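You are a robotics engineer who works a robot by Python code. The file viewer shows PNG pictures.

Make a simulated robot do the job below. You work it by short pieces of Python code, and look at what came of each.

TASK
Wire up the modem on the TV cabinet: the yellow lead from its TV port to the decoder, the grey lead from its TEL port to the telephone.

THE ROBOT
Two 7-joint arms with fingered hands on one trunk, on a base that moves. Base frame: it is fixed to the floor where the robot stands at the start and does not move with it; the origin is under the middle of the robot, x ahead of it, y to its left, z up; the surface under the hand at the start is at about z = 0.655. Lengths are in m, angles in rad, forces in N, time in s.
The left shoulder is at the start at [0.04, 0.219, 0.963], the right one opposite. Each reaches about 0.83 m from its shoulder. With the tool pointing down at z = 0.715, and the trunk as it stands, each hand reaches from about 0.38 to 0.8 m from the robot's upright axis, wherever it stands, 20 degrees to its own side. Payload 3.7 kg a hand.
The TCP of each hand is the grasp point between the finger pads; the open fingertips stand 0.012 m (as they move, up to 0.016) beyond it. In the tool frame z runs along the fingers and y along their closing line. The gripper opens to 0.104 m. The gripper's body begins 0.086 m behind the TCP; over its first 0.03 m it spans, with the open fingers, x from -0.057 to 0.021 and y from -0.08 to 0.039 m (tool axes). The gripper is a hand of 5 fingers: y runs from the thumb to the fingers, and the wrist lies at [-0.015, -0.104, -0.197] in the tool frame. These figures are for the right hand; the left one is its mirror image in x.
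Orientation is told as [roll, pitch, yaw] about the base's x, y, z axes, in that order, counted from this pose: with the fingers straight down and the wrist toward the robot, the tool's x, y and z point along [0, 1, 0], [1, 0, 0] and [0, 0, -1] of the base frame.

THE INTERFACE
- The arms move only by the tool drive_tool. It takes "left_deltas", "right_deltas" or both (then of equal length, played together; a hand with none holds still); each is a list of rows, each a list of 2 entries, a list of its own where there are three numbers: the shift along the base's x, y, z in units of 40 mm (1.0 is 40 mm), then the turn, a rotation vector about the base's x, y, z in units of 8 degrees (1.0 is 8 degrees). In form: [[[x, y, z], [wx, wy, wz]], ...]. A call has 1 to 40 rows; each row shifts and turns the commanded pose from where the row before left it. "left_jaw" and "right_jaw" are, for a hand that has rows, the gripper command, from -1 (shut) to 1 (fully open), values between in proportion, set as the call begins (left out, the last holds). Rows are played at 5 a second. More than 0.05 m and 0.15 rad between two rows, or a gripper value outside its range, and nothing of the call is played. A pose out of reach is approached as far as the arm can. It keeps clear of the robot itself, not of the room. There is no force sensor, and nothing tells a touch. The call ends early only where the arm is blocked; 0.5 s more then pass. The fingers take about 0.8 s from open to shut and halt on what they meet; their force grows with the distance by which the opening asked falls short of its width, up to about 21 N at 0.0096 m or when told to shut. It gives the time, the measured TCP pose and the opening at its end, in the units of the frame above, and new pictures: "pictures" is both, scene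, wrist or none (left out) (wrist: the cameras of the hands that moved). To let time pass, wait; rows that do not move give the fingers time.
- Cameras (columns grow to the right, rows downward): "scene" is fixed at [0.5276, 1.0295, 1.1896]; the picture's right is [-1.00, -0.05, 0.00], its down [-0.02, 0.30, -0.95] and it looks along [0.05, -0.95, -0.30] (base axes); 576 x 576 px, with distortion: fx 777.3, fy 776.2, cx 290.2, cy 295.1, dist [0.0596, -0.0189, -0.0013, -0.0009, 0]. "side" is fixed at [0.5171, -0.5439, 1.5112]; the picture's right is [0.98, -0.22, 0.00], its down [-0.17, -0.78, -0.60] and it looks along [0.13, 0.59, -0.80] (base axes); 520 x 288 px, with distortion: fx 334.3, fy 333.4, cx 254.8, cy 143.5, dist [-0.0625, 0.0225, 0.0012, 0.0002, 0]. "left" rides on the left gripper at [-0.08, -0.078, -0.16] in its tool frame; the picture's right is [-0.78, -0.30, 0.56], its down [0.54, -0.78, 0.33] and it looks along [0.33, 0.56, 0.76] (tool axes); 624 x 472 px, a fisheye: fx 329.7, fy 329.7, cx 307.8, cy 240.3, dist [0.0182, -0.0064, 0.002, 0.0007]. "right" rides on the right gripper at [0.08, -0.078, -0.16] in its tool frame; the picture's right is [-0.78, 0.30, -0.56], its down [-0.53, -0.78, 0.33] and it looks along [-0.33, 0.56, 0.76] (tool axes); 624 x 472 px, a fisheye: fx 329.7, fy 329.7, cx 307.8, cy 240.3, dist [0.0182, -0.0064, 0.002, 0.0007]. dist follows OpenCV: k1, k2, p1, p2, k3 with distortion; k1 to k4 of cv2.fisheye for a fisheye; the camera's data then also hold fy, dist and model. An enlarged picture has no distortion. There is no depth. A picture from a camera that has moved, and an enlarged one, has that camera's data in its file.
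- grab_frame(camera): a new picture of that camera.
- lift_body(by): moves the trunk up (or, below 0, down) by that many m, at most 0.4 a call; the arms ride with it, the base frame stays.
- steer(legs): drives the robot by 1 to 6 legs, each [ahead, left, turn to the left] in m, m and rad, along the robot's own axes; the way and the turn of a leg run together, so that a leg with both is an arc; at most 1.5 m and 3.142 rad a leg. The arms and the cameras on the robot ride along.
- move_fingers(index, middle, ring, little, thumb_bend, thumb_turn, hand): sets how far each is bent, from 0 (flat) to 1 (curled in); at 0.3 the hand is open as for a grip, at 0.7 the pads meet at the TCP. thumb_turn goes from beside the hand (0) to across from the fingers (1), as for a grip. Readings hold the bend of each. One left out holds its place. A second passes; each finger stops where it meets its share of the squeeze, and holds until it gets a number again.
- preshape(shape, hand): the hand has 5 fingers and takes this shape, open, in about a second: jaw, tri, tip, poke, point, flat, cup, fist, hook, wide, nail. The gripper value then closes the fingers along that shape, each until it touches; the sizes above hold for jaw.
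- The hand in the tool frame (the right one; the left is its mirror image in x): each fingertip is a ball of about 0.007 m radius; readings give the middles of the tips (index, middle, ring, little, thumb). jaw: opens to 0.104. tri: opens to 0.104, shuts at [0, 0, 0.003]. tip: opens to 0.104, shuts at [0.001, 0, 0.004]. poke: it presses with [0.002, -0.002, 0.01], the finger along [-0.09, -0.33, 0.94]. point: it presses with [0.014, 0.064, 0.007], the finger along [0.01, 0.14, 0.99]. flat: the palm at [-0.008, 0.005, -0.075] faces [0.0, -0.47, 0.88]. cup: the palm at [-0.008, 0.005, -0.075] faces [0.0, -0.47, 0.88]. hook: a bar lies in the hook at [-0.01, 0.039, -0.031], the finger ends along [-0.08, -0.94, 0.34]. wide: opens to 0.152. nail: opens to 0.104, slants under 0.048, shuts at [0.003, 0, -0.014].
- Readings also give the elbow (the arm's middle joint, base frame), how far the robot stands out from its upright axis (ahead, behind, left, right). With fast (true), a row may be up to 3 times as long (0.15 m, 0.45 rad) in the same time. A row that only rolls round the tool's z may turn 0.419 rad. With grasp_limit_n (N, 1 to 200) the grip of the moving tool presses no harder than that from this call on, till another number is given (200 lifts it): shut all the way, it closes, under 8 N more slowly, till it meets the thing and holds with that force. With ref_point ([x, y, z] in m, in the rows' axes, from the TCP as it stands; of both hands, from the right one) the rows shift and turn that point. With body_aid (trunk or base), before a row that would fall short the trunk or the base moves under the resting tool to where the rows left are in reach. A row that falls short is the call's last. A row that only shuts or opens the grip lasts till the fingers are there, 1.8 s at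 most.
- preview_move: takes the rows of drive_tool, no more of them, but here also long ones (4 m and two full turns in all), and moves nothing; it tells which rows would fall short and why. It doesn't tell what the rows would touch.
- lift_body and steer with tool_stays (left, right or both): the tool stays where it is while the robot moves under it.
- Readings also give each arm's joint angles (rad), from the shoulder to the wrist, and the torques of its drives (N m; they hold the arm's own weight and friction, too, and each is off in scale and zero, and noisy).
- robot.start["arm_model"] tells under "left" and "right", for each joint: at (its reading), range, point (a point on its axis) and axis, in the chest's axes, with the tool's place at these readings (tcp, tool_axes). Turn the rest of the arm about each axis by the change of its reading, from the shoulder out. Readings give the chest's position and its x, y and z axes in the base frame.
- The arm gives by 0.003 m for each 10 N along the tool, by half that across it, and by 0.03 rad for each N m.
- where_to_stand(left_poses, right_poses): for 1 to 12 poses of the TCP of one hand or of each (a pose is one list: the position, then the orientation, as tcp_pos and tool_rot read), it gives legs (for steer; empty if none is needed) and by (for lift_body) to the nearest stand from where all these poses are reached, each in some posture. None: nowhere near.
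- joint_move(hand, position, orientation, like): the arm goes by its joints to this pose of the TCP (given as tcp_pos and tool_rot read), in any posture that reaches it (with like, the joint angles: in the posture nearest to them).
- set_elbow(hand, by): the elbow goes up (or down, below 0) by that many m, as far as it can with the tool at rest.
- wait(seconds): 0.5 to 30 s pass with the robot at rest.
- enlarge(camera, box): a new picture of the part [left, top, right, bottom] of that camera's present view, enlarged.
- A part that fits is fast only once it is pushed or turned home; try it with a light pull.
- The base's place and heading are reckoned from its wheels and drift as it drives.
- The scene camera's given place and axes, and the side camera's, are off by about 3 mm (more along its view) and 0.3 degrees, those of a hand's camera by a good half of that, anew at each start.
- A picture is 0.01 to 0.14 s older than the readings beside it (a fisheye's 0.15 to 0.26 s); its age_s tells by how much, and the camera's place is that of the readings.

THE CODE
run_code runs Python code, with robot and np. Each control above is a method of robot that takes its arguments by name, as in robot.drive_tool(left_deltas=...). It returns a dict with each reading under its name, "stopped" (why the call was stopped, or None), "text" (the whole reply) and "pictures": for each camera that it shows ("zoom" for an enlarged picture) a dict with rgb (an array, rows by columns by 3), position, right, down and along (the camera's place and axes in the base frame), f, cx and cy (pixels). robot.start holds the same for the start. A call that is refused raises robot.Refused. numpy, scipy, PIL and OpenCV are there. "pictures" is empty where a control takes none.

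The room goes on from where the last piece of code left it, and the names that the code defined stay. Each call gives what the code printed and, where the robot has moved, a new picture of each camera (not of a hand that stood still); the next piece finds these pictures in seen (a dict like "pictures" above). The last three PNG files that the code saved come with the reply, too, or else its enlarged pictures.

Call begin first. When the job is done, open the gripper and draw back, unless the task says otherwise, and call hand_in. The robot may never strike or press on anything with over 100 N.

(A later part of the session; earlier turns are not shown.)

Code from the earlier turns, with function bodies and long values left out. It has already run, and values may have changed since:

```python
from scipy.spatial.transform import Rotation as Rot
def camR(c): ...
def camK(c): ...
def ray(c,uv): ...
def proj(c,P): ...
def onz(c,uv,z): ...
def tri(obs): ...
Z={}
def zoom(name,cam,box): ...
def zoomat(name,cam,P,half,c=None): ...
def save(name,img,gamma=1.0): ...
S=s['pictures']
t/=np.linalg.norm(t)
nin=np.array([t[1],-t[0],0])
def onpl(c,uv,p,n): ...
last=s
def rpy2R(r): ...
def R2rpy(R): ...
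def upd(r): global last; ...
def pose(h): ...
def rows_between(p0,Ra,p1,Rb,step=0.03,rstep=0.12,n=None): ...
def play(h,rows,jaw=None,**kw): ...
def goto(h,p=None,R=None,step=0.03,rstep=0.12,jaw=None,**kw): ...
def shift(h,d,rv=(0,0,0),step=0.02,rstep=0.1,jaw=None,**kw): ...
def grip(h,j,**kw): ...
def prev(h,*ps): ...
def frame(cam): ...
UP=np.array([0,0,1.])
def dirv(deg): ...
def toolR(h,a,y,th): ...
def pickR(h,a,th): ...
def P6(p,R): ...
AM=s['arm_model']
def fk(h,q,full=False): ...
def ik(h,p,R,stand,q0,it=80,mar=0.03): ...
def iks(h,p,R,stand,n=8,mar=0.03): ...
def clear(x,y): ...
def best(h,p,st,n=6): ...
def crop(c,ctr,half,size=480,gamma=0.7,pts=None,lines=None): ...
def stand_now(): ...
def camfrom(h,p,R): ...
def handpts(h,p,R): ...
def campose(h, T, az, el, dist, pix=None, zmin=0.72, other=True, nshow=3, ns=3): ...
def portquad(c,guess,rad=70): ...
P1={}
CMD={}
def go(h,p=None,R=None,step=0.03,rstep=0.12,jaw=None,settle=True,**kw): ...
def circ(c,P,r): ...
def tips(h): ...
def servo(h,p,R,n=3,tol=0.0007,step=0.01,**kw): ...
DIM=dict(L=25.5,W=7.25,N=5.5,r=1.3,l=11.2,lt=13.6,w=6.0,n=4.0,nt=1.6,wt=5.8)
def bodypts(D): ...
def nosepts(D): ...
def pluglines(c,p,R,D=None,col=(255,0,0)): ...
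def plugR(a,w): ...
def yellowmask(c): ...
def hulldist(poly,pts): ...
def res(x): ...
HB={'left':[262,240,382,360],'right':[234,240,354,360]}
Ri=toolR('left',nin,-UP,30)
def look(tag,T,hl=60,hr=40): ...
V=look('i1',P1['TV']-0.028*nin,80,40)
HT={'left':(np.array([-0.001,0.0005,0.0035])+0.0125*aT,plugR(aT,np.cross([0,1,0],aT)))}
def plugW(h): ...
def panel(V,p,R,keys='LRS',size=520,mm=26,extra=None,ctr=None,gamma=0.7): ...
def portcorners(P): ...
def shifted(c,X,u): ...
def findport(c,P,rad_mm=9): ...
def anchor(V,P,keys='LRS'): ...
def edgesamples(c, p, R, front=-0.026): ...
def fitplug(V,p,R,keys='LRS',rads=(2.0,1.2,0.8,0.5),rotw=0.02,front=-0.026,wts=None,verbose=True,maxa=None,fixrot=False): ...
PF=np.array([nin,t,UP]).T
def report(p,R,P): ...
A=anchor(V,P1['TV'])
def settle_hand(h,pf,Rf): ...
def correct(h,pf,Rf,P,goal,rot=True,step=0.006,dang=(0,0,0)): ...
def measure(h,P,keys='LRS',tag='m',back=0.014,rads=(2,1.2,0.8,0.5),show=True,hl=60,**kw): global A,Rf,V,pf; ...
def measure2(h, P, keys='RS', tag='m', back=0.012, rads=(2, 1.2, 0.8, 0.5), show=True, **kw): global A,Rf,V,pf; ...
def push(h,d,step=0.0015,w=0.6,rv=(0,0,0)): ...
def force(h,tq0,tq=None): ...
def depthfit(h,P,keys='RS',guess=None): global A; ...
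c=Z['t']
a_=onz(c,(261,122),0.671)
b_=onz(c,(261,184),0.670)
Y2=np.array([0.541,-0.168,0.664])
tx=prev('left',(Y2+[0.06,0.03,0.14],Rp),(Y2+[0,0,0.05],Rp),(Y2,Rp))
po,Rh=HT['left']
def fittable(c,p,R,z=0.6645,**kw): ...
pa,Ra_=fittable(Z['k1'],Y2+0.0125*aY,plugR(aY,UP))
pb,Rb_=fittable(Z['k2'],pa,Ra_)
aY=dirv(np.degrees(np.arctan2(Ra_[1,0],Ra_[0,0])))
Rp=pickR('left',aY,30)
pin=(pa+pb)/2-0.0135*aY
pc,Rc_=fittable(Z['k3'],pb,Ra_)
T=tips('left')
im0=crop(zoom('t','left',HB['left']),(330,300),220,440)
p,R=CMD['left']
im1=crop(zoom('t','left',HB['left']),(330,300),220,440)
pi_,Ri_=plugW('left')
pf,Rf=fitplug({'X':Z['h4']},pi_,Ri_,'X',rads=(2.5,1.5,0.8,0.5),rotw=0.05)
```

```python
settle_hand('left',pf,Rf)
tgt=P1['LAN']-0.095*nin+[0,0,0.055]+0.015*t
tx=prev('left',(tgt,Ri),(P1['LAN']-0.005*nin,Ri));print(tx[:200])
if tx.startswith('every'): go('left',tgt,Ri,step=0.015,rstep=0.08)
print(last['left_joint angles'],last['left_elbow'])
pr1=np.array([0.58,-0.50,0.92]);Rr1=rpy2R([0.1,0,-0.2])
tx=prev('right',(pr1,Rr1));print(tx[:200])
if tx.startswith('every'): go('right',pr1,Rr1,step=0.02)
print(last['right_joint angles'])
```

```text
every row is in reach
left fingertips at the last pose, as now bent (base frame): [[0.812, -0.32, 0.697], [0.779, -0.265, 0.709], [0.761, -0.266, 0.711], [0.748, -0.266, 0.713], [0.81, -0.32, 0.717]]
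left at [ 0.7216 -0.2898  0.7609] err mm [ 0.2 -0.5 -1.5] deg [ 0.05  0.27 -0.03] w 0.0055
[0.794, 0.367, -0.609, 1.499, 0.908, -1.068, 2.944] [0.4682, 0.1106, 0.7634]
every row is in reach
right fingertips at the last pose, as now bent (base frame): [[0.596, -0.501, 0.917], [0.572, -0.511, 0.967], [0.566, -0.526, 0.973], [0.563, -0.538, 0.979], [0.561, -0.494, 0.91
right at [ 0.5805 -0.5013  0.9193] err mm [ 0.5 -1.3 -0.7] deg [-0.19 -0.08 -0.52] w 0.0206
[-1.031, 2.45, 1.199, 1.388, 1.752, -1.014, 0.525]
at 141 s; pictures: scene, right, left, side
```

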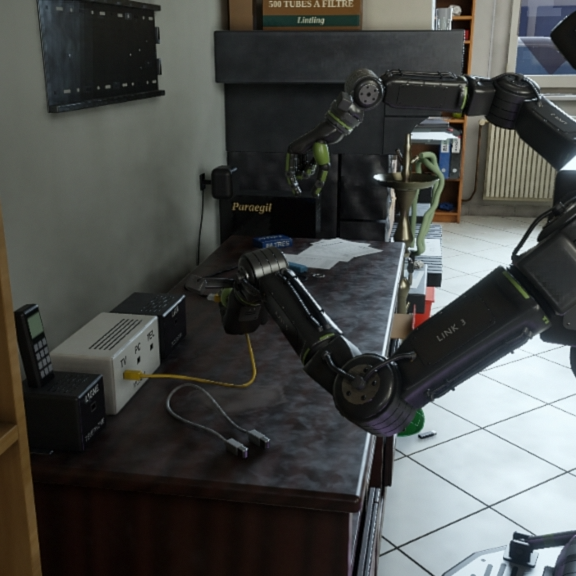

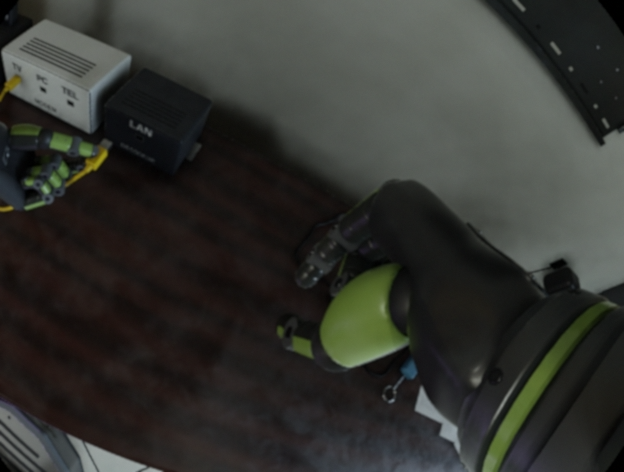

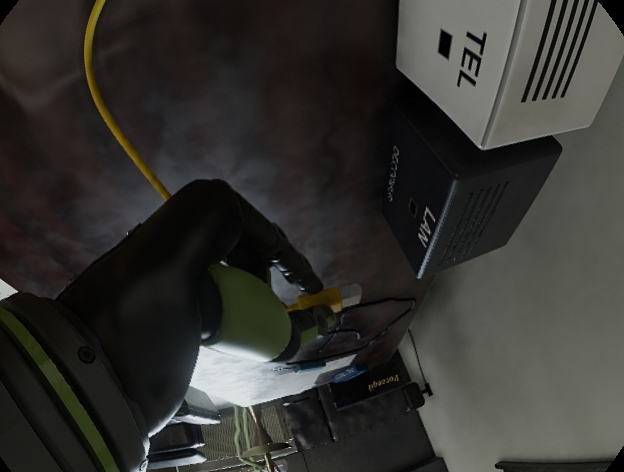

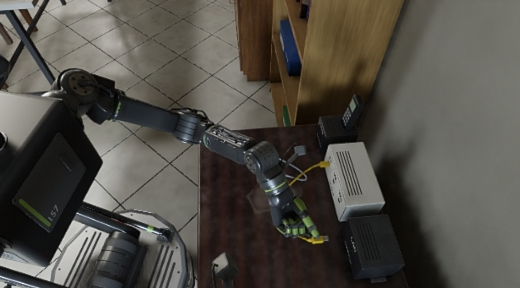

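```python
def family(h,p,R,st,q0,steps=40,ds=0.06):
    q,e,el,wr=ik(h,p,R,st,np.array(q0),mar=0.0)
    if e>1e-3: return None
    out=[(q,el)];rg=np.array(AM[h]['range'])
    for sg in (1,-1):
        qq=q.copy();nprev=None
        for i in range(steps):
            P,RR,pts,axs=fk(h,qq,True);J=np.r_[np.cross(axs,P-pts).T,axs.T];n=np.linalg.svd(J)[2][-1]
            if nprev is None: n*=sg*np.sign(n[2])
            elif n@nprev<0: n=-n
            nprev=n;qn=qq+ds*n
            if (qn<rg[:,0]+0.02).any() or (qn>rg[:,1]-0.02).any(): break
            qq,e,el,wr=ik(h,p,R,st,qn,mar=0.0,it=10)
            if e>1e-3: break
            out.append((qq.copy(),el))
    return sorted(out,key=lambda x:x[1][2])
st=stand_now();print(st)
for name,s_ in [('now',st),('up10',(st[0],st[1],st[2],st[3]+0.1)),('right8',(st[0]-0.01,st[1]-0.08,st[2],st[3])),('turn',(st[0],st[1],st[2]-0.2,st[3]))]:
    for d,zz in ((0.095,0.055),(0.05,0.0),(0.003,0)):
        F=family('left',P1['LAN']-d*nin+[0,0,zz],Ri,s_,last['left_joint angles'])
        print(name,d,None if F is None else [(q.round(2).tolist(),el.round(3).tolist()) for q,el in (F[0],F[-1])])
```

```text
(0.0993, -0.084, np.float64(-0.4027909490396481), 0.9632)
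now 0.095 [([0.66, -0.06, -0.1, 1.47, 0.53, -1.36, 2.59], [0.407, 0.001, 0.726]), ([0.83, 0.35, -0.66, 1.47, 0.9, -1.04, 2.98], [0.474, 0.102, 0.771])]
now 0.05 [([0.73, -0.04, -0.08, 1.16, 0.61, -1.16, 2.43], [0.424, 0.001, 0.741]), ([1.56, 0.41, -2.12, 1.16, 2.25, -0.16, 2.65], [0.539, 0.087, 0.95])]
now 0.003 [([0.91, -0.04, -0.02, 0.82, 0.65, -1.06, 2.28], [0.457, -0.013, 0.785]), ([1.49, 0.3, -2.07, 0.82, 2.71, -0.34, 2.17], [0.533, 0.053, 0.929])]
up10 0.095 [([0.54, -0.06, -0.09, 1.31, 0.57, -1.13, 2.42], [0.379, 0.011, 0.803]), ([0.84, 0.43, -0.99, 1.31, 1.02, -0.67, 2.97], [0.477, 0.122, 0.875])]
up10 0.05 [([0.69, -0.05, -0.06, 0.87, 0.71, -0.91, 2.19], [0.415, 0.002, 0.833]), ([1.28, 0.32, -1.98, 0.87, 2.71, -0.17, 2.0], [0.522, 0.063, 0.967])]
up10 0.003 [([1.01, -0.03, -0.1, 0.27, 0.98, -0.73, 1.9], [0.474, -0.018, 0.913]), ([1.18, 0.08, -1.85, 0.27, 2.82, -0.52, 1.78], [0.493, -0.005, 0.938])]
right8 0.095 [([0.6, 0.04, 0.04, 1.59, 0.64, -1.48, 2.5], [0.396, -0.041, 0.713]), ([0.84, 0.65, -0.77, 1.59, 1.13, -0.93, 2.97], [0.47, 0.109, 0.799])]
right8 0.05 [([0.65, 0.06, 0.04, 1.29, 0.69, -1.29, 2.34], [0.41, -0.041, 0.724]), ([1.55, 0.63, -2.06, 1.29, 2.34, -0.2, 2.43], [0.524, 0.079, 0.948])]
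right8 0.003 [([0.82, 0.08, 0.04, 0.99, 0.73, -1.2, 2.23], [0.446, -0.049, 0.762]), ([1.5, 0.52, -2.04, 0.99, 2.71, -0.35, 2.06], [0.527, 0.043, 0.935])]
turn 0.095 [([0.54, 0.07, 0.08, 1.69, 0.54, -1.44, 2.63], [0.417, -0.009, 0.703]), ([0.6, 0.49, -0.37, 1.69, 0.83, -1.15, 3.0], [0.483, 0.093, 0.742])]
turn 0.05 [([0.58, 0.07, 0.12, 1.41, 0.58, -1.26, 2.46], [0.427, -0.012, 0.71]), ([0.78, 0.65, -0.75, 1.41, 1.06, -0.78, 2.98], [0.518, 0.113, 0.787])]
turn 0.003 [([0.73, 0.11, 0.13, 1.15, 0.62, -1.19, 2.37], [0.462, -0.021, 0.741]), ([1.53, 0.66, -2.06, 1.15, 2.32, -0.2, 2.52], [0.573, 0.077, 0.944])]
at 141 s; pictures: none, as the robot has not moved
```

```python
go('left',P1['LAN']-0.056*nin+[0,0,0.035]+0.005*t,Ri,step=0.012)
print(last['left_joint angles'],last['left_elbow'])
upd(robot.set_elbow(hand='left',by=0.05));print(last['left_joint angles'],last['left_elbow'])
go('left',P1['LAN']-0.052*nin+[0,0,0.004],Ri,step=0.01)
print(last['left_joint angles'],last['left_elbow'])
measure('left',P1['LAN'],back=0.024,hl=75,rads=(3,2,1.2,0.8,0.5))
save('b',np.hstack([crop(A[k],proj(A[k],P1['LAN']),hf,360,0.5,lines=[(proj(A[k],portcorners(P1['LAN'])),(255,0,0))]) for k,hf in zip('LRS',(60,55,25))]))
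```

```text
left at [ 0.7597 -0.304   0.7409] err mm [ 0.9  0.2 -1.5] deg [ 0.04  0.27 -0.03] w 0.0055
[0.841, 0.265, -0.559, 1.255, 0.925, -1.016, 2.768] [0.4721, 0.0758, 0.7703]
[1.012, 0.435, -0.962, 1.257, 1.152, -0.798, 2.934] [0.5042, 0.1096, 0.8193]
left at [ 0.7636 -0.3103  0.7087] err mm [ 1.5 -0.6 -2.7] deg [0.04 0.27 0.08] w 0.0055
[0.986, 0.4, -0.983, 1.173, 1.175, -0.731, 2.868] [0.4995, 0.1029, 0.8076]
L port px [432.7 247.3] score 5.4 cam shift mm [0.6 0.  0.3]
R port px [428.1 289.8] score 5.3 cam shift mm [-0.3  5.1  1.1]
S port px [307.3 133.9] score 2.9 cam shift mm [ 2.7 -2.1  0.4]
fit n [202, 203, 220] med res mm 0.106
tip [in,left,up] mm [-22.62  -7.72   2.81]  roll,pitch(down+),yaw(left+) deg [-0.4 -1.2 -0.6]
at 145 s; pictures: scene, left, side, a.png, b.png
```

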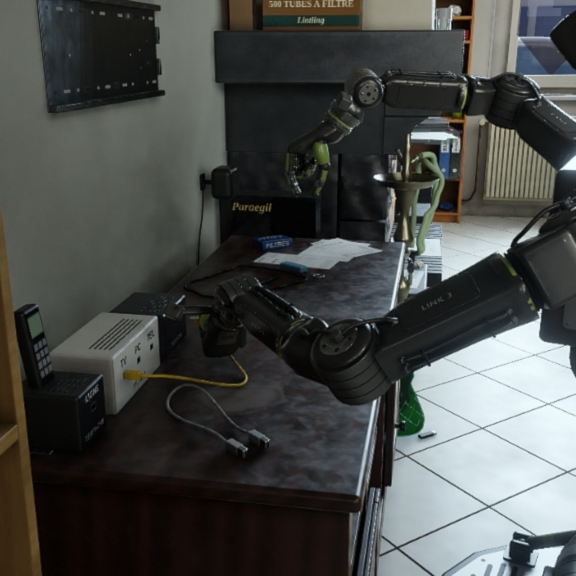

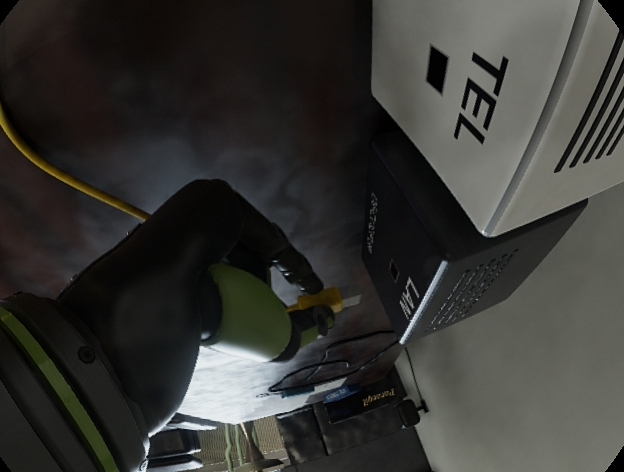

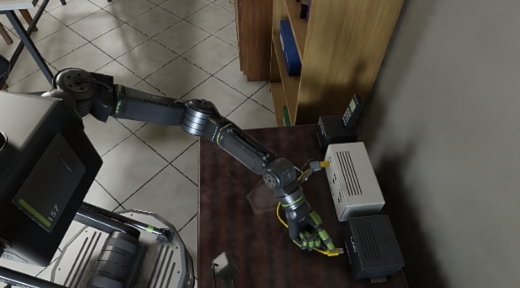

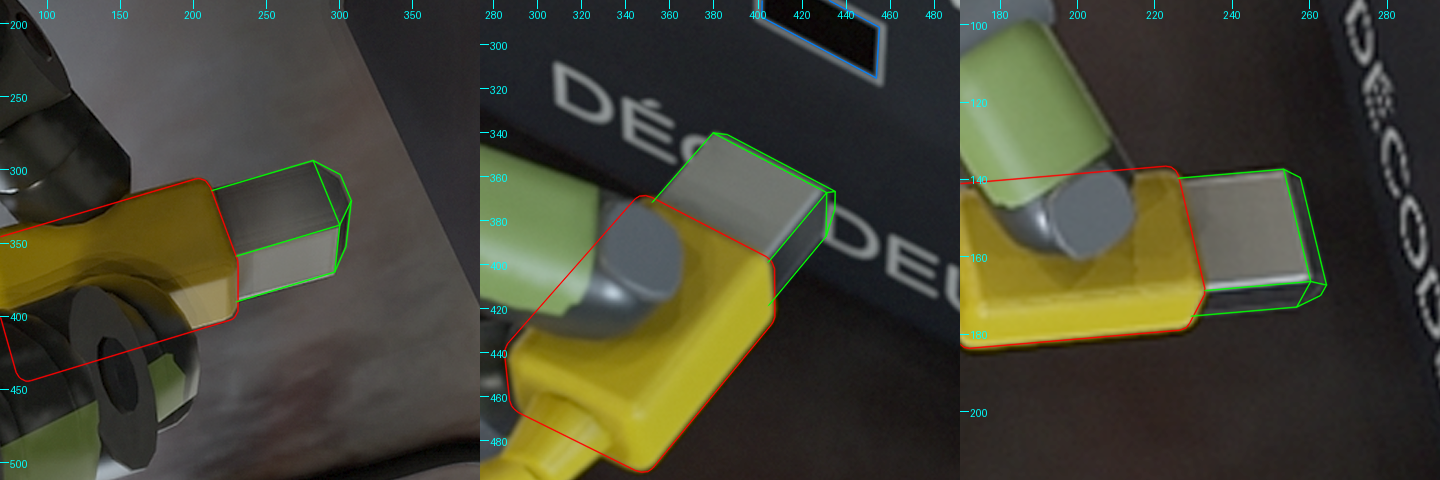

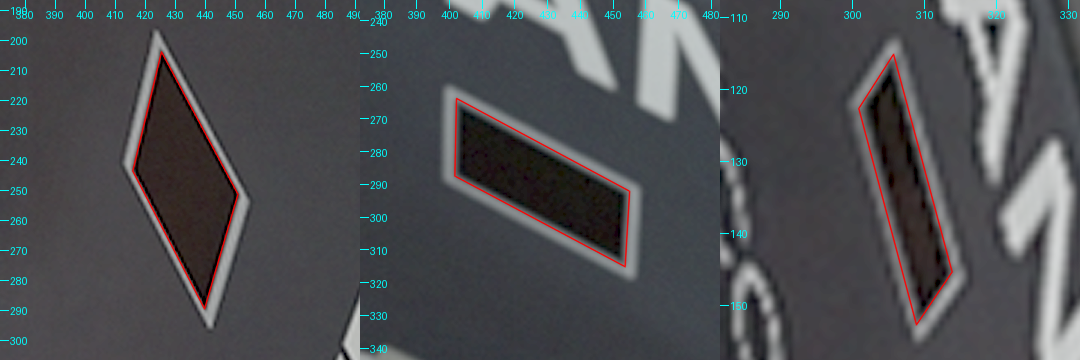

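```python
ANC={k:A[k]['position'].copy() for k in 'RS'}
def measure3(h,P,keys='LRS',back=0.016,rads=(2.5,1.5,0.8,0.5),show=True,hl=60,init=None,**kw):
    global V,A,pf,Rf
    own=h[0].upper();A={}
    for k in keys:
        cam={'L':'left','R':'right','S':'side','C':'scene'}[k]
        c=zoomat('m'+k,cam,P-back*nin,{'S':24,'C':48}.get(k,hl if cam==h else 40),S[cam] if k in 'SC' else None)
        A[k]=anchor({k:c},P,k)[k] if k==own else {**c,'position':ANC[k]}
    p,R=init or plugW(h)
    pf,Rf=fitplug(A,p,R,keys,rads=rads,**kw);o=report(pf,Rf,P);settle_hand(h,pf,Rf)
    if show: save('a',panel(A,pf,Rf,keys,size=440,extra=lambda c:[(proj(c,portcorners(P)),(0,128,255))],ctr=pf+0.002*Rf[:,0],gamma=0.6))
    return o
settle_hand('left',pf,Rf)
correct('left',pf,Rf,P1['LAN'],(-7,0,0));measure3('left',P1['LAN'],show=False)
correct('left',pf,Rf,P1['LAN'],(-2.5,0,0),rot=False);measure3('left',P1['LAN'])
TQ0=np.array(last['left_joint torques']);print(TQ0,last['left_elbow'])
```

```text
moved [15.52  7.44 -2.17] read [14.02  6.97 -2.3 ]
L port px [406.7 260. ] score 4.4 cam shift mm [ 1.1 -0.1  0.5]
fit n [189, 207, 219] med res mm 0.089
tip [in,left,up] mm [-7.33 -0.38  0.74]  roll,pitch(down+),yaw(left+) deg [ 0.3 -0.5  0. ]
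moved [ 4.83  0.38 -0.74] read [ 6.54 -0.66  0.7 ]
L port px [410.6 265.7] score 3.1 cam shift mm [ 1.5  0.2 -0.3]
fit n [196, 206, 220] med res mm 0.089
tip [in,left,up] mm [-2.05 -0.26  0.55]  roll,pitch(down+),yaw(left+) deg [ 0.  -1.5 -0.3]
[17.01  0.49  4.61  3.44  0.23  0.7   0.09] [0.5001, 0.0898, 0.8164]
at 153 s; pictures: scene, left, side, a.png
```

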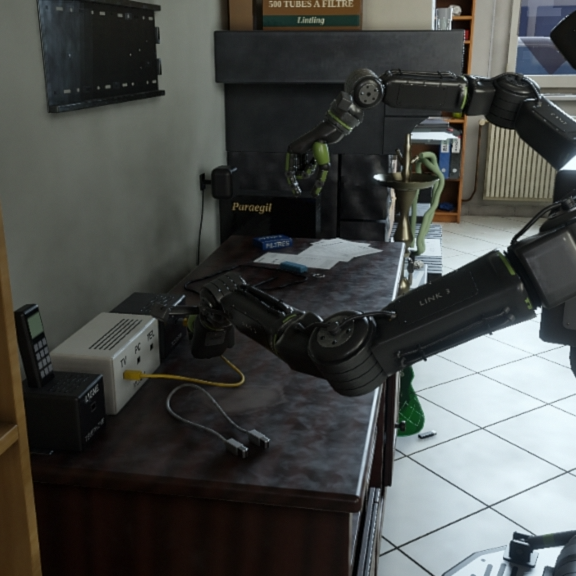

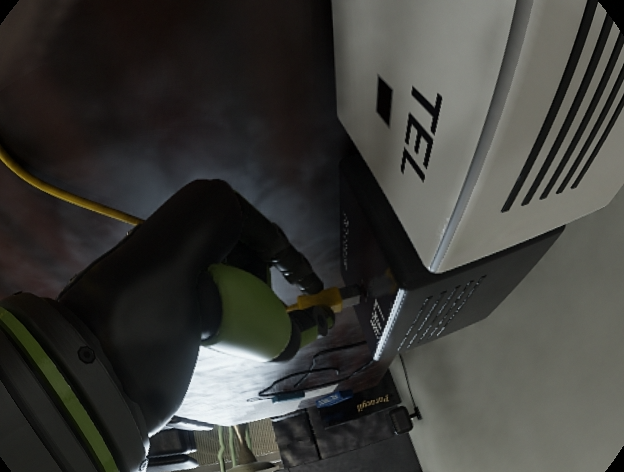

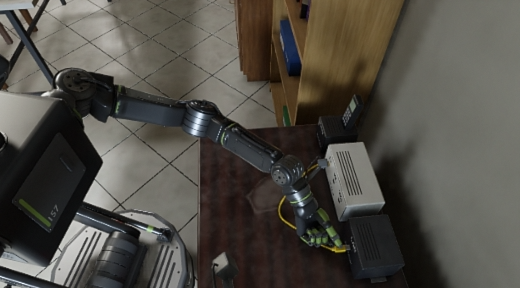

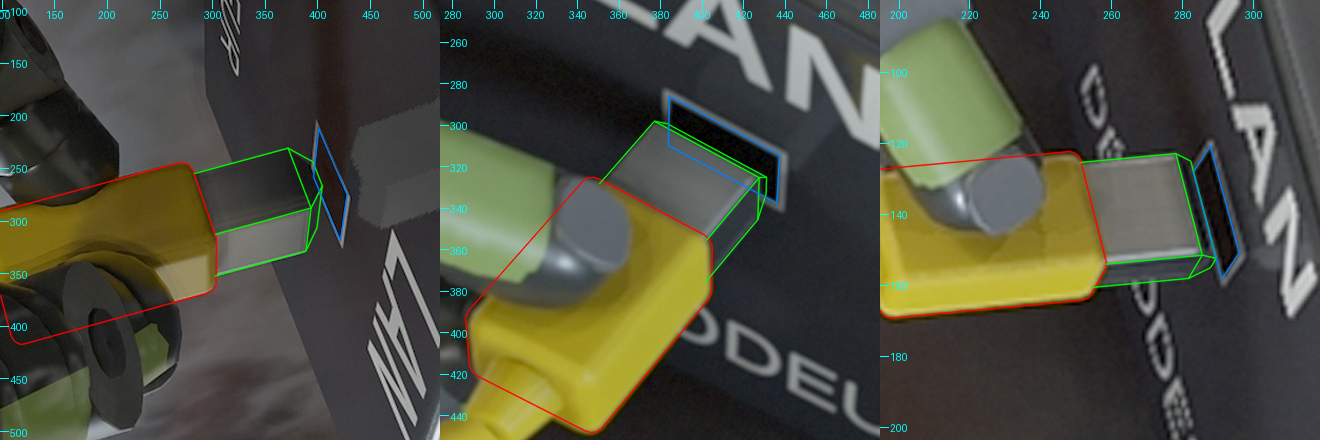

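```python
push('left',[0.5,0.3,-0.6])
push('left',[4,0,0]);print('F',force('left',TQ0))
measure2('left',P1['LAN'],init=(pf+0.004*nin,Rf),maxa=0.007,rads=(2.5,1.5,0.8,0.5),show=False)
push('left',[3,0,0]);print('F',force('left',TQ0))
measure2('left',P1['LAN'],init=(pf+0.002*nin,Rf),maxa=0.005,rads=(2.5,1.5,0.8,0.5));
```

```text
push [0.5, 0.3, -0.6] read [-0.94  0.99  0.7 ] tq [16.78, 0.65, 4.49, 3.14, 0.3, 0.69, 0.01] tips [[-0.0009, 0.0104, 0.0039], [-0.0002, -0.0098, 0.0026]]
push [4, 0, 0] read [ 3.74 -0.82 -1.3 ] tq [17.69, 0.9, 4.81, 3.67, 0.29, 0.87, 0.03] tips [[-0.0009, 0.0104, 0.0039], [-0.0002, -0.0098, 0.0026]]
F [-0.7  0.9  1.4]
fit n [124, 139] med res mm 0.059
tip [in,left,up] mm [ 2.25  0.47 -1.32]  roll,pitch(down+),yaw(left+) deg [0.2 1.8 0.2]
push [3, 0, 0] read [ 2.18  0.28 -0.3 ] tq [17.12, 1.27, 4.75, 2.72, 0.12, 1.13, 0.14] tips [[-0.0009, 0.0104, 0.0039], [0.0004, -0.0102, 0.0029]]
F [ 3.3 -0.9 -0.6]
fit n [114, 127] med res mm 0.08
tip [in,left,up] mm [ 4.39 -0.   -0.09]  roll,pitch(down+),yaw(left+) deg [ 2.1 -3.2 -0.7]
at 161 s; pictures: scene, left, side, a.png
```

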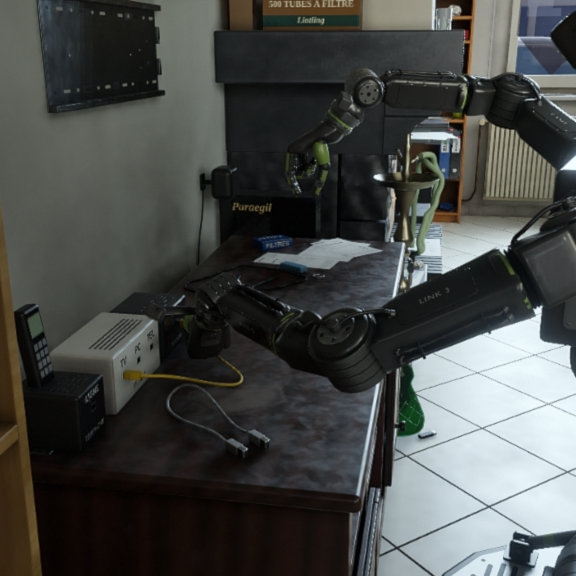

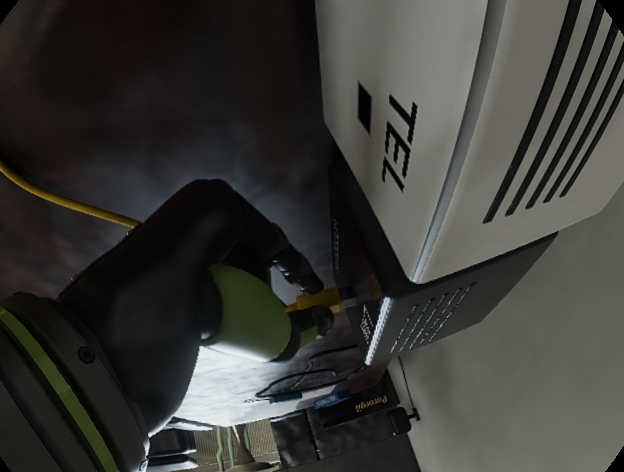

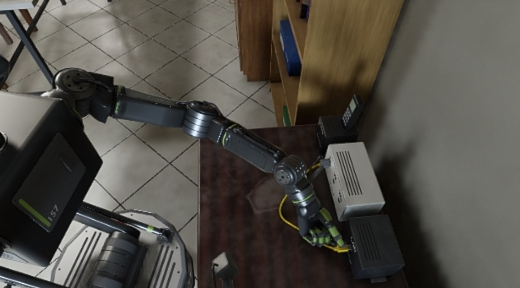

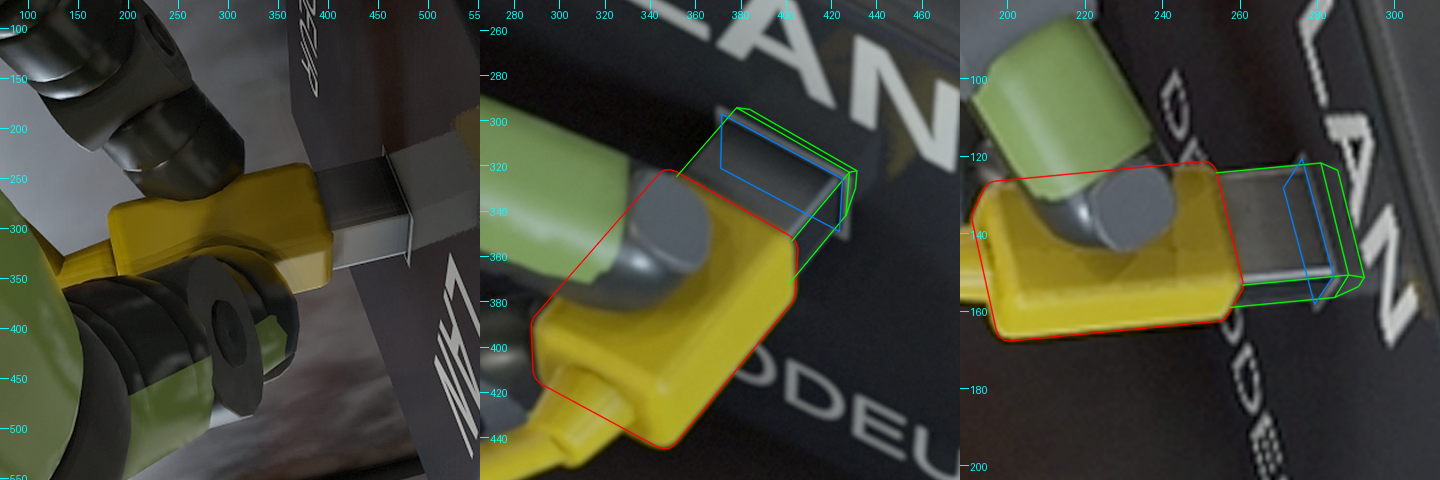

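```python
ims=[]
for d in ([3,0,0.7],[3,0,0],[3,0,0],[3,0,0],[2.5,0,0]):
    push('left',d,step=0.001);F=force('left',TQ0);dp=depthfit('left',P1['LAN']);print('F',F,'depth',dp)
    ims.append(crop(zoom('own','left',HB['left']),(340,290),160,320,0.6))
    if F[0]>15: break
save('a',np.hstack(ims));save('b',A['S'],0.6)
```

```text
push [3, 0, 0.7] read [ 2.67  1.96 -0.4 ] tq [18.11, 1.37, 4.92, 2.74, 0.15, 1.1, 0.08] tips [[-0.0009, 0.0104, 0.0039], [0.0004, -0.0102, 0.0029]]
F [2.2 0.1 0.5] depth [np.float64(6.3), np.float64(6.5)]
push [3, 0, 0] read [2.42 0.01 0.7 ] tq [19.22, 1.36, 5.67, 2.43, -0.04, 1.72, 0.24] tips [[-0.0009, 0.0104, 0.0039], [0.0004, -0.0102, 0.0029]]
F [ 7.  -2.1  0.2] depth [np.float64(7.0), np.float64(7.3)]
push [3, 0, 0] read [ 1.99 -0.55 -0.2 ] tq [20.0, 2.26, 6.1, 1.44, -0.34, 2.31, 0.26] tips [[-0.0009, 0.0104, 0.0039], [0.0014, -0.0105, 0.0027]]
F [11.6 -3.2 -0.5] depth [np.float64(7.6), np.float64(8.2)]
push [3, 0, 0] read [0.72 0.7  0.5 ] tq [20.68, 2.65, 6.26, 1.15, -0.55, 2.76, 0.42] tips [[-0.0009, 0.0104, 0.0039], [0.002, -0.0105, 0.0025]]
F [15.5 -4.6 -1.3] depth [np.float64(12.5), np.float64(8.4)]
at 167 s; pictures: scene, left, side, a.png, b.png
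```

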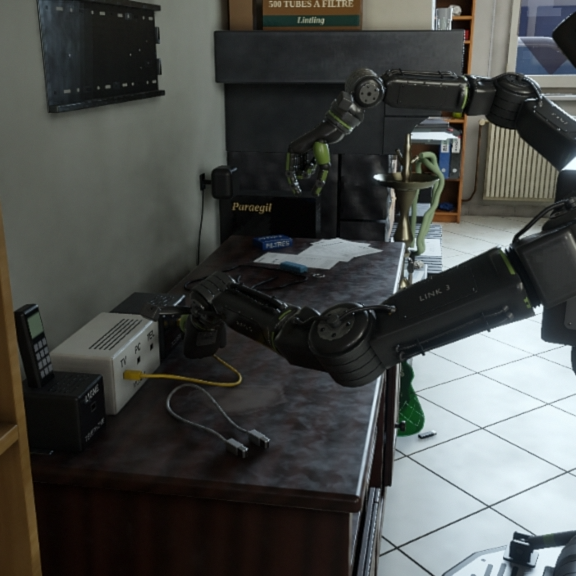

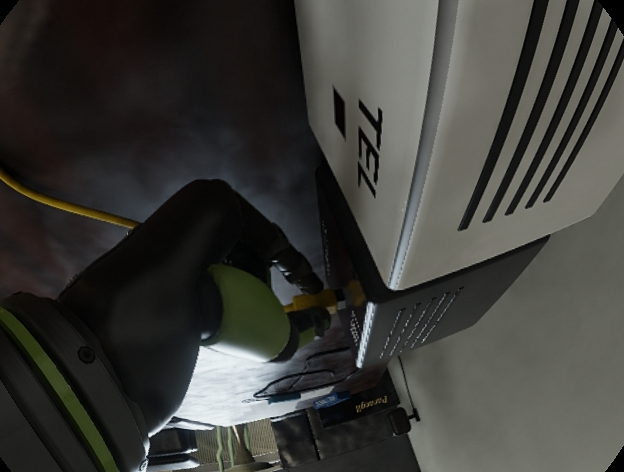

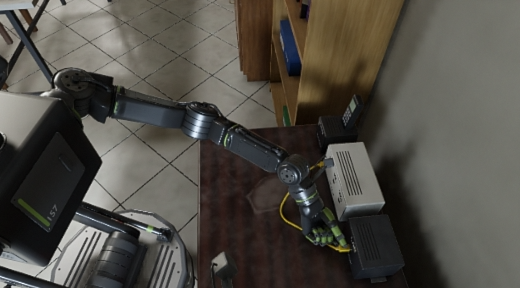

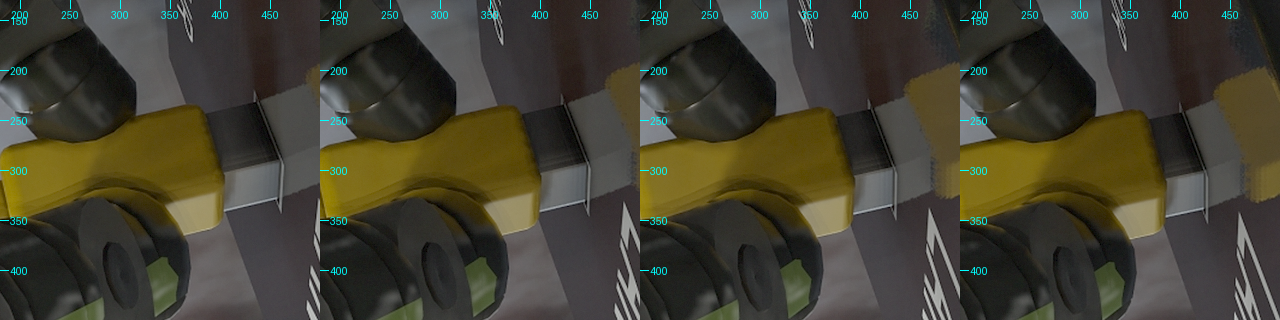

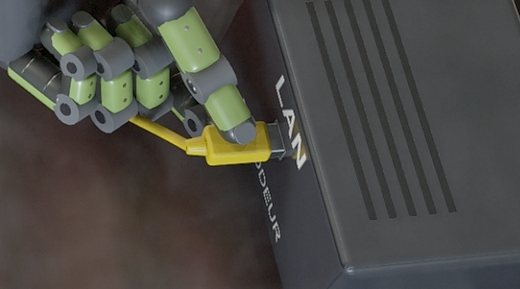

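```python
def tilt(h,P,depth):
    p=P+nin*(depth-DIM['lt'])/1000;R=plugW(h)[1];sg=np.sign(R[:,1]@t);R=PF@np.diag([1,sg,sg]);ims=[]
    own=h[0].upper();cs={own:zoom('own',h,HB[h]),'S':{**zoomat('dS','side',P-0.012*nin,24,S['side']),'position':ANC['S']}}
    for k,c in cs.items():
        p0=plugW(h)[0] if k==own else p
        q,Q=fitplug({k:c},p0,R,k,rads=(2.5,1.5,0.8,0.5),rotw=0.03,maxa=(DIM['lt']-depth-1)/1000,verbose=False);print(k,end=' ');report(q,Q,P)
        X=q-0.006*Q[:,0];ims.append(crop(c,proj(c,X),int(0.024*c['f']/((X-c['position'])@c['along'])),440,0.6,lines=pluglines(c,q,Q)))
    return np.hstack(ims)
save('a',tilt('left',P1['LAN'],8.4))
print('hand rot vs Ri',np.degrees(PF.T@Rot.from_matrix(pose('left')[1]@Ri.T).as_rotvec()).round(1))
```

```text
L tip [in,left,up] mm [13.08  0.86  0.57]  roll,pitch(down+),yaw(left+) deg [ 1.4 -2.1  0.2]
S tip [in,left,up] mm [12.01  3.21 -8.68]  roll,pitch(down+),yaw(left+) deg [  5.7 -11.5  -2.3]
hand rot vs Ri [0.4 1.8 0. ]
at 167 s; pictures: a.png
```

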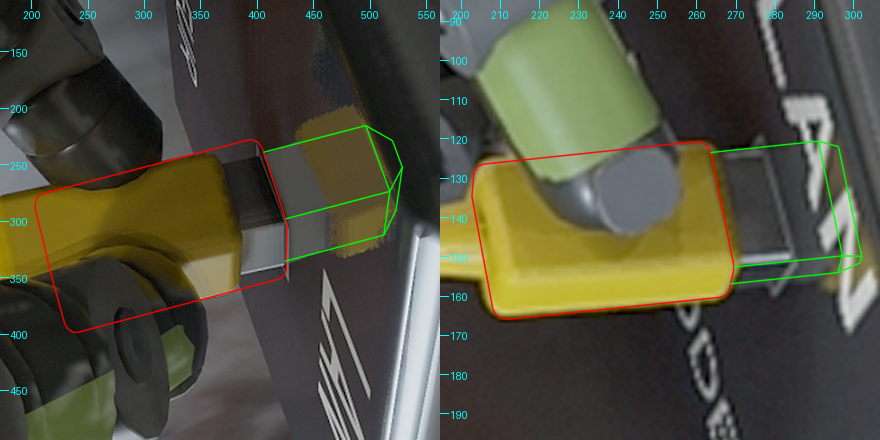

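```python
ims=[]
for d in ([-4,0,0.5],[0,0,1.7],[3,0,0.5],[2,0,0]):
    push('left',d,step=0.001);F=force('left',TQ0);dp=depthfit('left',P1['LAN']);print('F',F,'depth',dp)
    ims.append(crop(zoom('own','left',HB['left']),(340,290),170,380,0.6))
save('a',np.hstack(ims));save('b',crop(A['S'],proj(A['S'],P1['LAN']-0.012*nin),55,440,0.6))
```

```text
push [-4, 0, 0.5] read [-1.35 -0.48 -0.5 ] tq [20.25, 1.43, 5.68, 3.22, -0.06, 2.03, 0.17] tips [[-0.0009, 0.0104, 0.0039], [0.0015, -0.0102, 0.0024]]
F [ 7.  -2.3  1.6] depth [np.float64(7.6), np.float64(8.5)]
push [0, 0, 1.7] read [-0.21  0.07  1.9 ] tq [20.8, 1.44, 5.97, 3.59, 0.17, 1.99, 0.07] tips [[-0.0009, 0.0104, 0.0039], [0.0015, -0.0102, 0.0024]]
F [ 4.4 -0.8  3.4] depth [np.float64(7.8), np.float64(8.6)]
push [3, 0, 0.5] read [ 2.05 -0.24 -1.  ] tq [21.72, 2.46, 6.64, 2.53, -0.17, 2.5, 0.21] tips [[-0.0009, 0.0104, 0.0039], [0.0024, -0.01, 0.0028]]
F [ 9.2 -1.4  2.8] depth [np.float64(7.9), np.float64(8.7)]
push [2, 0, 0] read [ 2.94 -0.12  0.2 ] tq [21.74, 1.55, 6.7, 2.89, -0.09, 2.41, 0.24] tips [[-0.0009, 0.0104, 0.0039], [0.0024, -0.01, 0.0028]]
F [ 8.9 -2.3  2.6] depth [np.float64(11.0), np.float64(11.9)]
at 173 s; pictures: scene, left, side, a.png, b.png
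```

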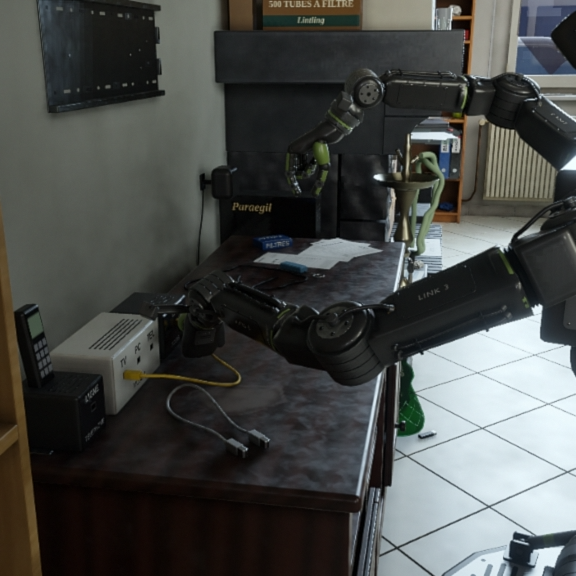

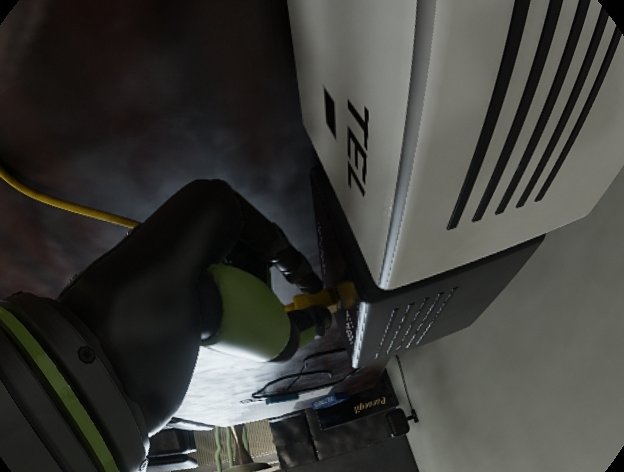

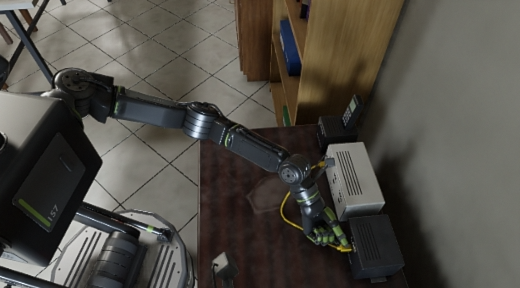

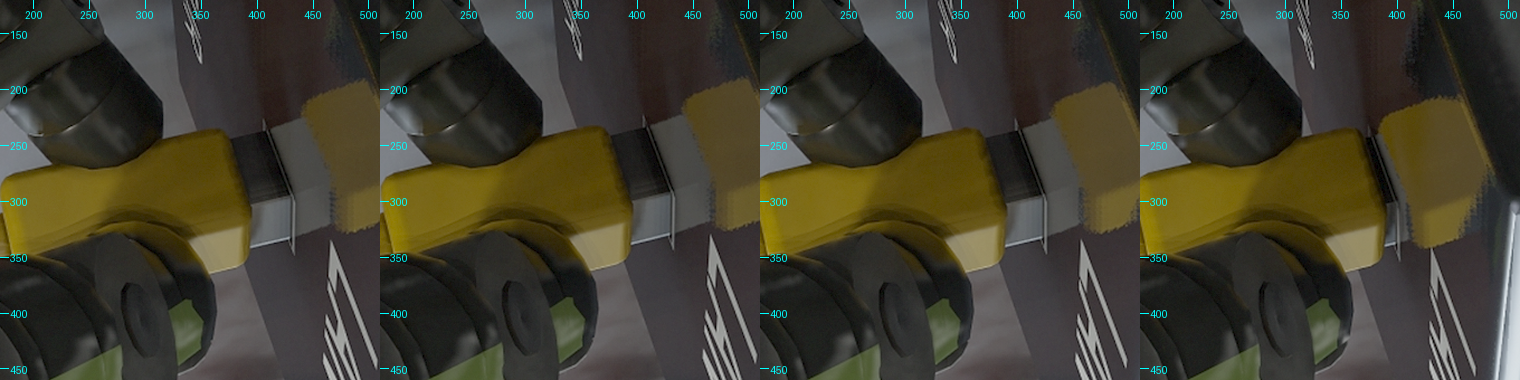

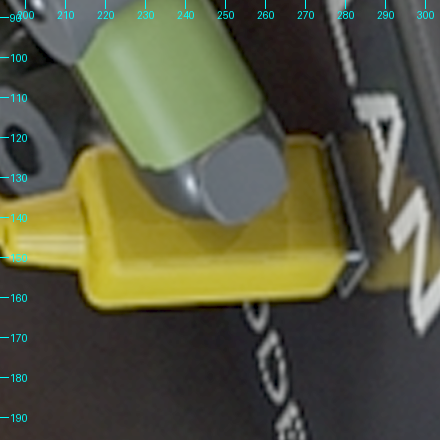

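```python
ims=[]
for d in ([2,0,-0.5],[2,0,0],[-6,0,-0.5],[-5,0,0]):
    push('left',d,step=0.001);F=force('left',TQ0);dp=depthfit('left',P1['LAN']);print('F',F,'depth',dp)
    ims.append(crop(zoom('own','left',HB['left']),(340,290),170,380,0.6))
save('a',np.hstack(ims));save('b',crop(A['S'],proj(A['S'],P1['LAN']-0.012*nin),55,440,0.6))
```

```text
push [2, 0, -0.5] read [ 0.8 -0.7 -0.4] tq [21.24, 2.04, 5.87, 2.13, -0.23, 2.38, 0.26] tips [[-0.0009, 0.0104, 0.0039], [0.0024, -0.01, 0.0028]]
F [10.6 -2.9  0.7] depth [np.float64(11.6), np.float64(12.6)]
push [2, 0, 0] read [ 0.41 -0.05  0.  ] tq [20.82, 2.71, 7.27, 1.2, -0.28, 2.85, 0.28] tips [[-0.0009, 0.0104, 0.0039], [0.0024, -0.01, 0.0028]]
F [13.4 -3.1  0.9] depth [np.float64(12.3), np.float64(12.9)]
push [-6, 0, -0.5] read [-1.48  0.51 -1.  ] tq [19.16, 1.31, 5.31, 2.98, 0.08, 1.41, 0.17] tips [[-0.0009, 0.0104, 0.0039], [0.001, -0.0104, 0.0031]]
F [ 3.8 -0.6  1. ] depth [np.float64(12.8), np.float64(13.1)]
push [-5, 0, 0] read [-2.13 -0.68  3.2 ] tq [17.24, -0.39, 4.41, 4.91, 0.75, 0.35, -0.14] tips [[-0.0009, 0.0104, 0.0039], [-0.0015, -0.0104, 0.0028]]
F [-6.4  1.9  2.9] depth [np.float64(11.7), np.float64(12.9)]
at 180 s; pictures: scene, side, a.png, b.png
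```

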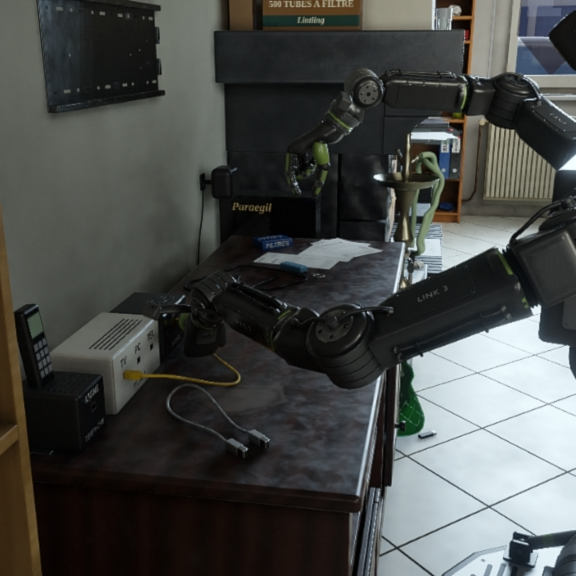

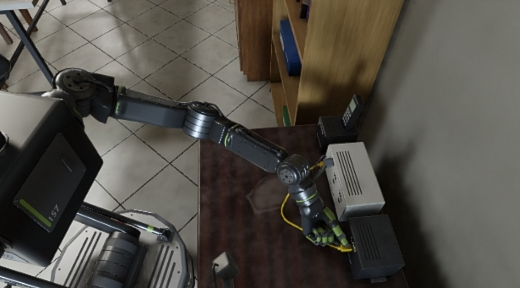

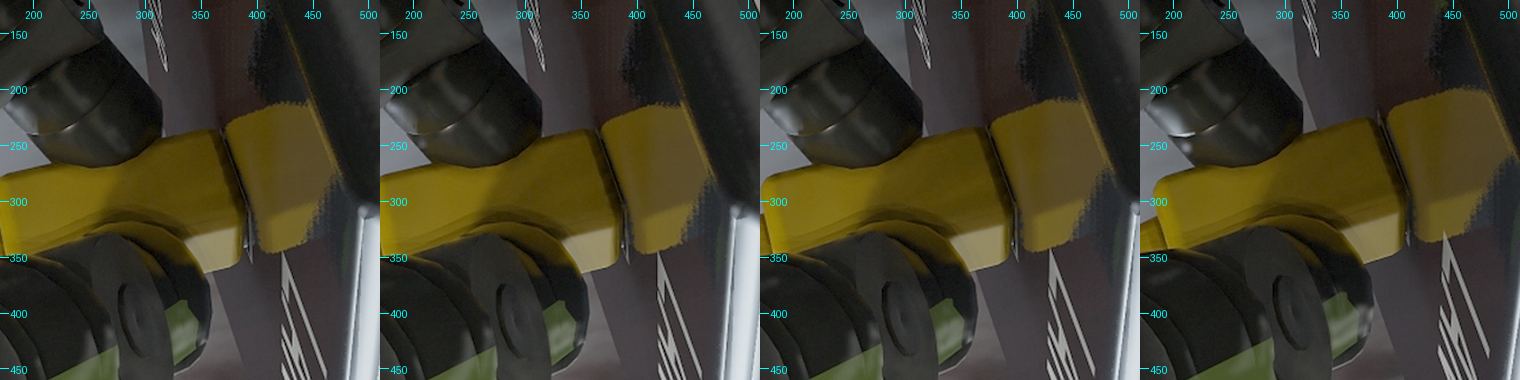

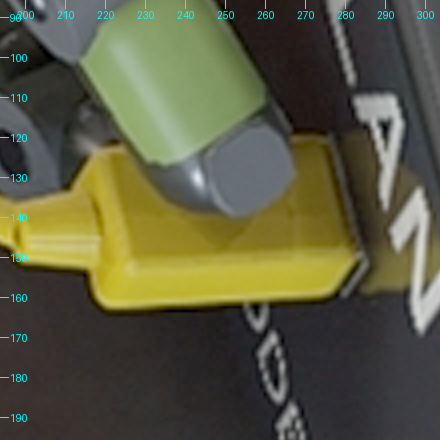

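```python
push('left',[10,0,0.3],step=0.0015);print('F',force('left',TQ0),depthfit('left',P1['LAN']))
push('left',[-5.5,0,0],step=0.0015);print('F',force('left',TQ0))
grip('left',-0.57);upd(robot.wait(seconds=0.5))
im1=crop(zoom('own','left',HB['left']),(312,312),240,440,0.6)
p,R=pose('left');CMD['left']=(p,R)
go('left',p+0.022*t-0.006*nin+[0,0,0.002],R,step=0.005)
im2=crop(zoom('own','left',HB['left']),(312,312),300,440,0.6)
save('a',np.hstack([im1,im2]));print(depthfit('left',P1['LAN']));save('b',zoomat('t','side',P1['LAN']-0.06*nin+0.05*t,45,S['side']),0.6)
save('c',zoomat('t','right',P1['LAN']-0.06*nin+0.05*t,75),0.6)
```

```text
push [10, 0, 0.3] read [ 2.19 -0.52 -2.9 ] tq [20.44, 2.02, 6.19, 1.61, -0.27, 2.49, 0.28] tips [[-0.0009, 0.0104, 0.0039], [0.002, -0.0095, 0.0034]]
F [12.3 -3.8 -0.3] [np.float64(13.8), np.float64(14.2)]
push [-5.5, 0, 0] read [-0.84  1.    1.  ] tq [19.13, 1.38, 5.25, 3.17, 0.21, 1.35, 0.08] tips [[-0.0009, 0.0104, 0.0039], [0.0015, -0.0101, 0.0035]]
F [2.2 0.2 1.8]
left width 0.024 bend [0.61, 0.94, 0.94, 0.96, 0.61, 1.0] 
 tips [[0.0005, 0.0189, 0.0038], [0.0093, -0.0048, -0.0486], [0.0253, -0.0077, -0.053], [0.0357, -0.0089, -0.0619], [-0.0004, -0.019, 0.0029]]
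left at [ 0.7977 -0.2848  0.7104] err mm [-0.3  0.7 -0.2] deg [-0.02  0.01 -0.06] w 0.024
[np.float64(12.9), np.float64(13.6)]
at 188 s; pictures: scene, left, side, a.png, b.png, c.png
```

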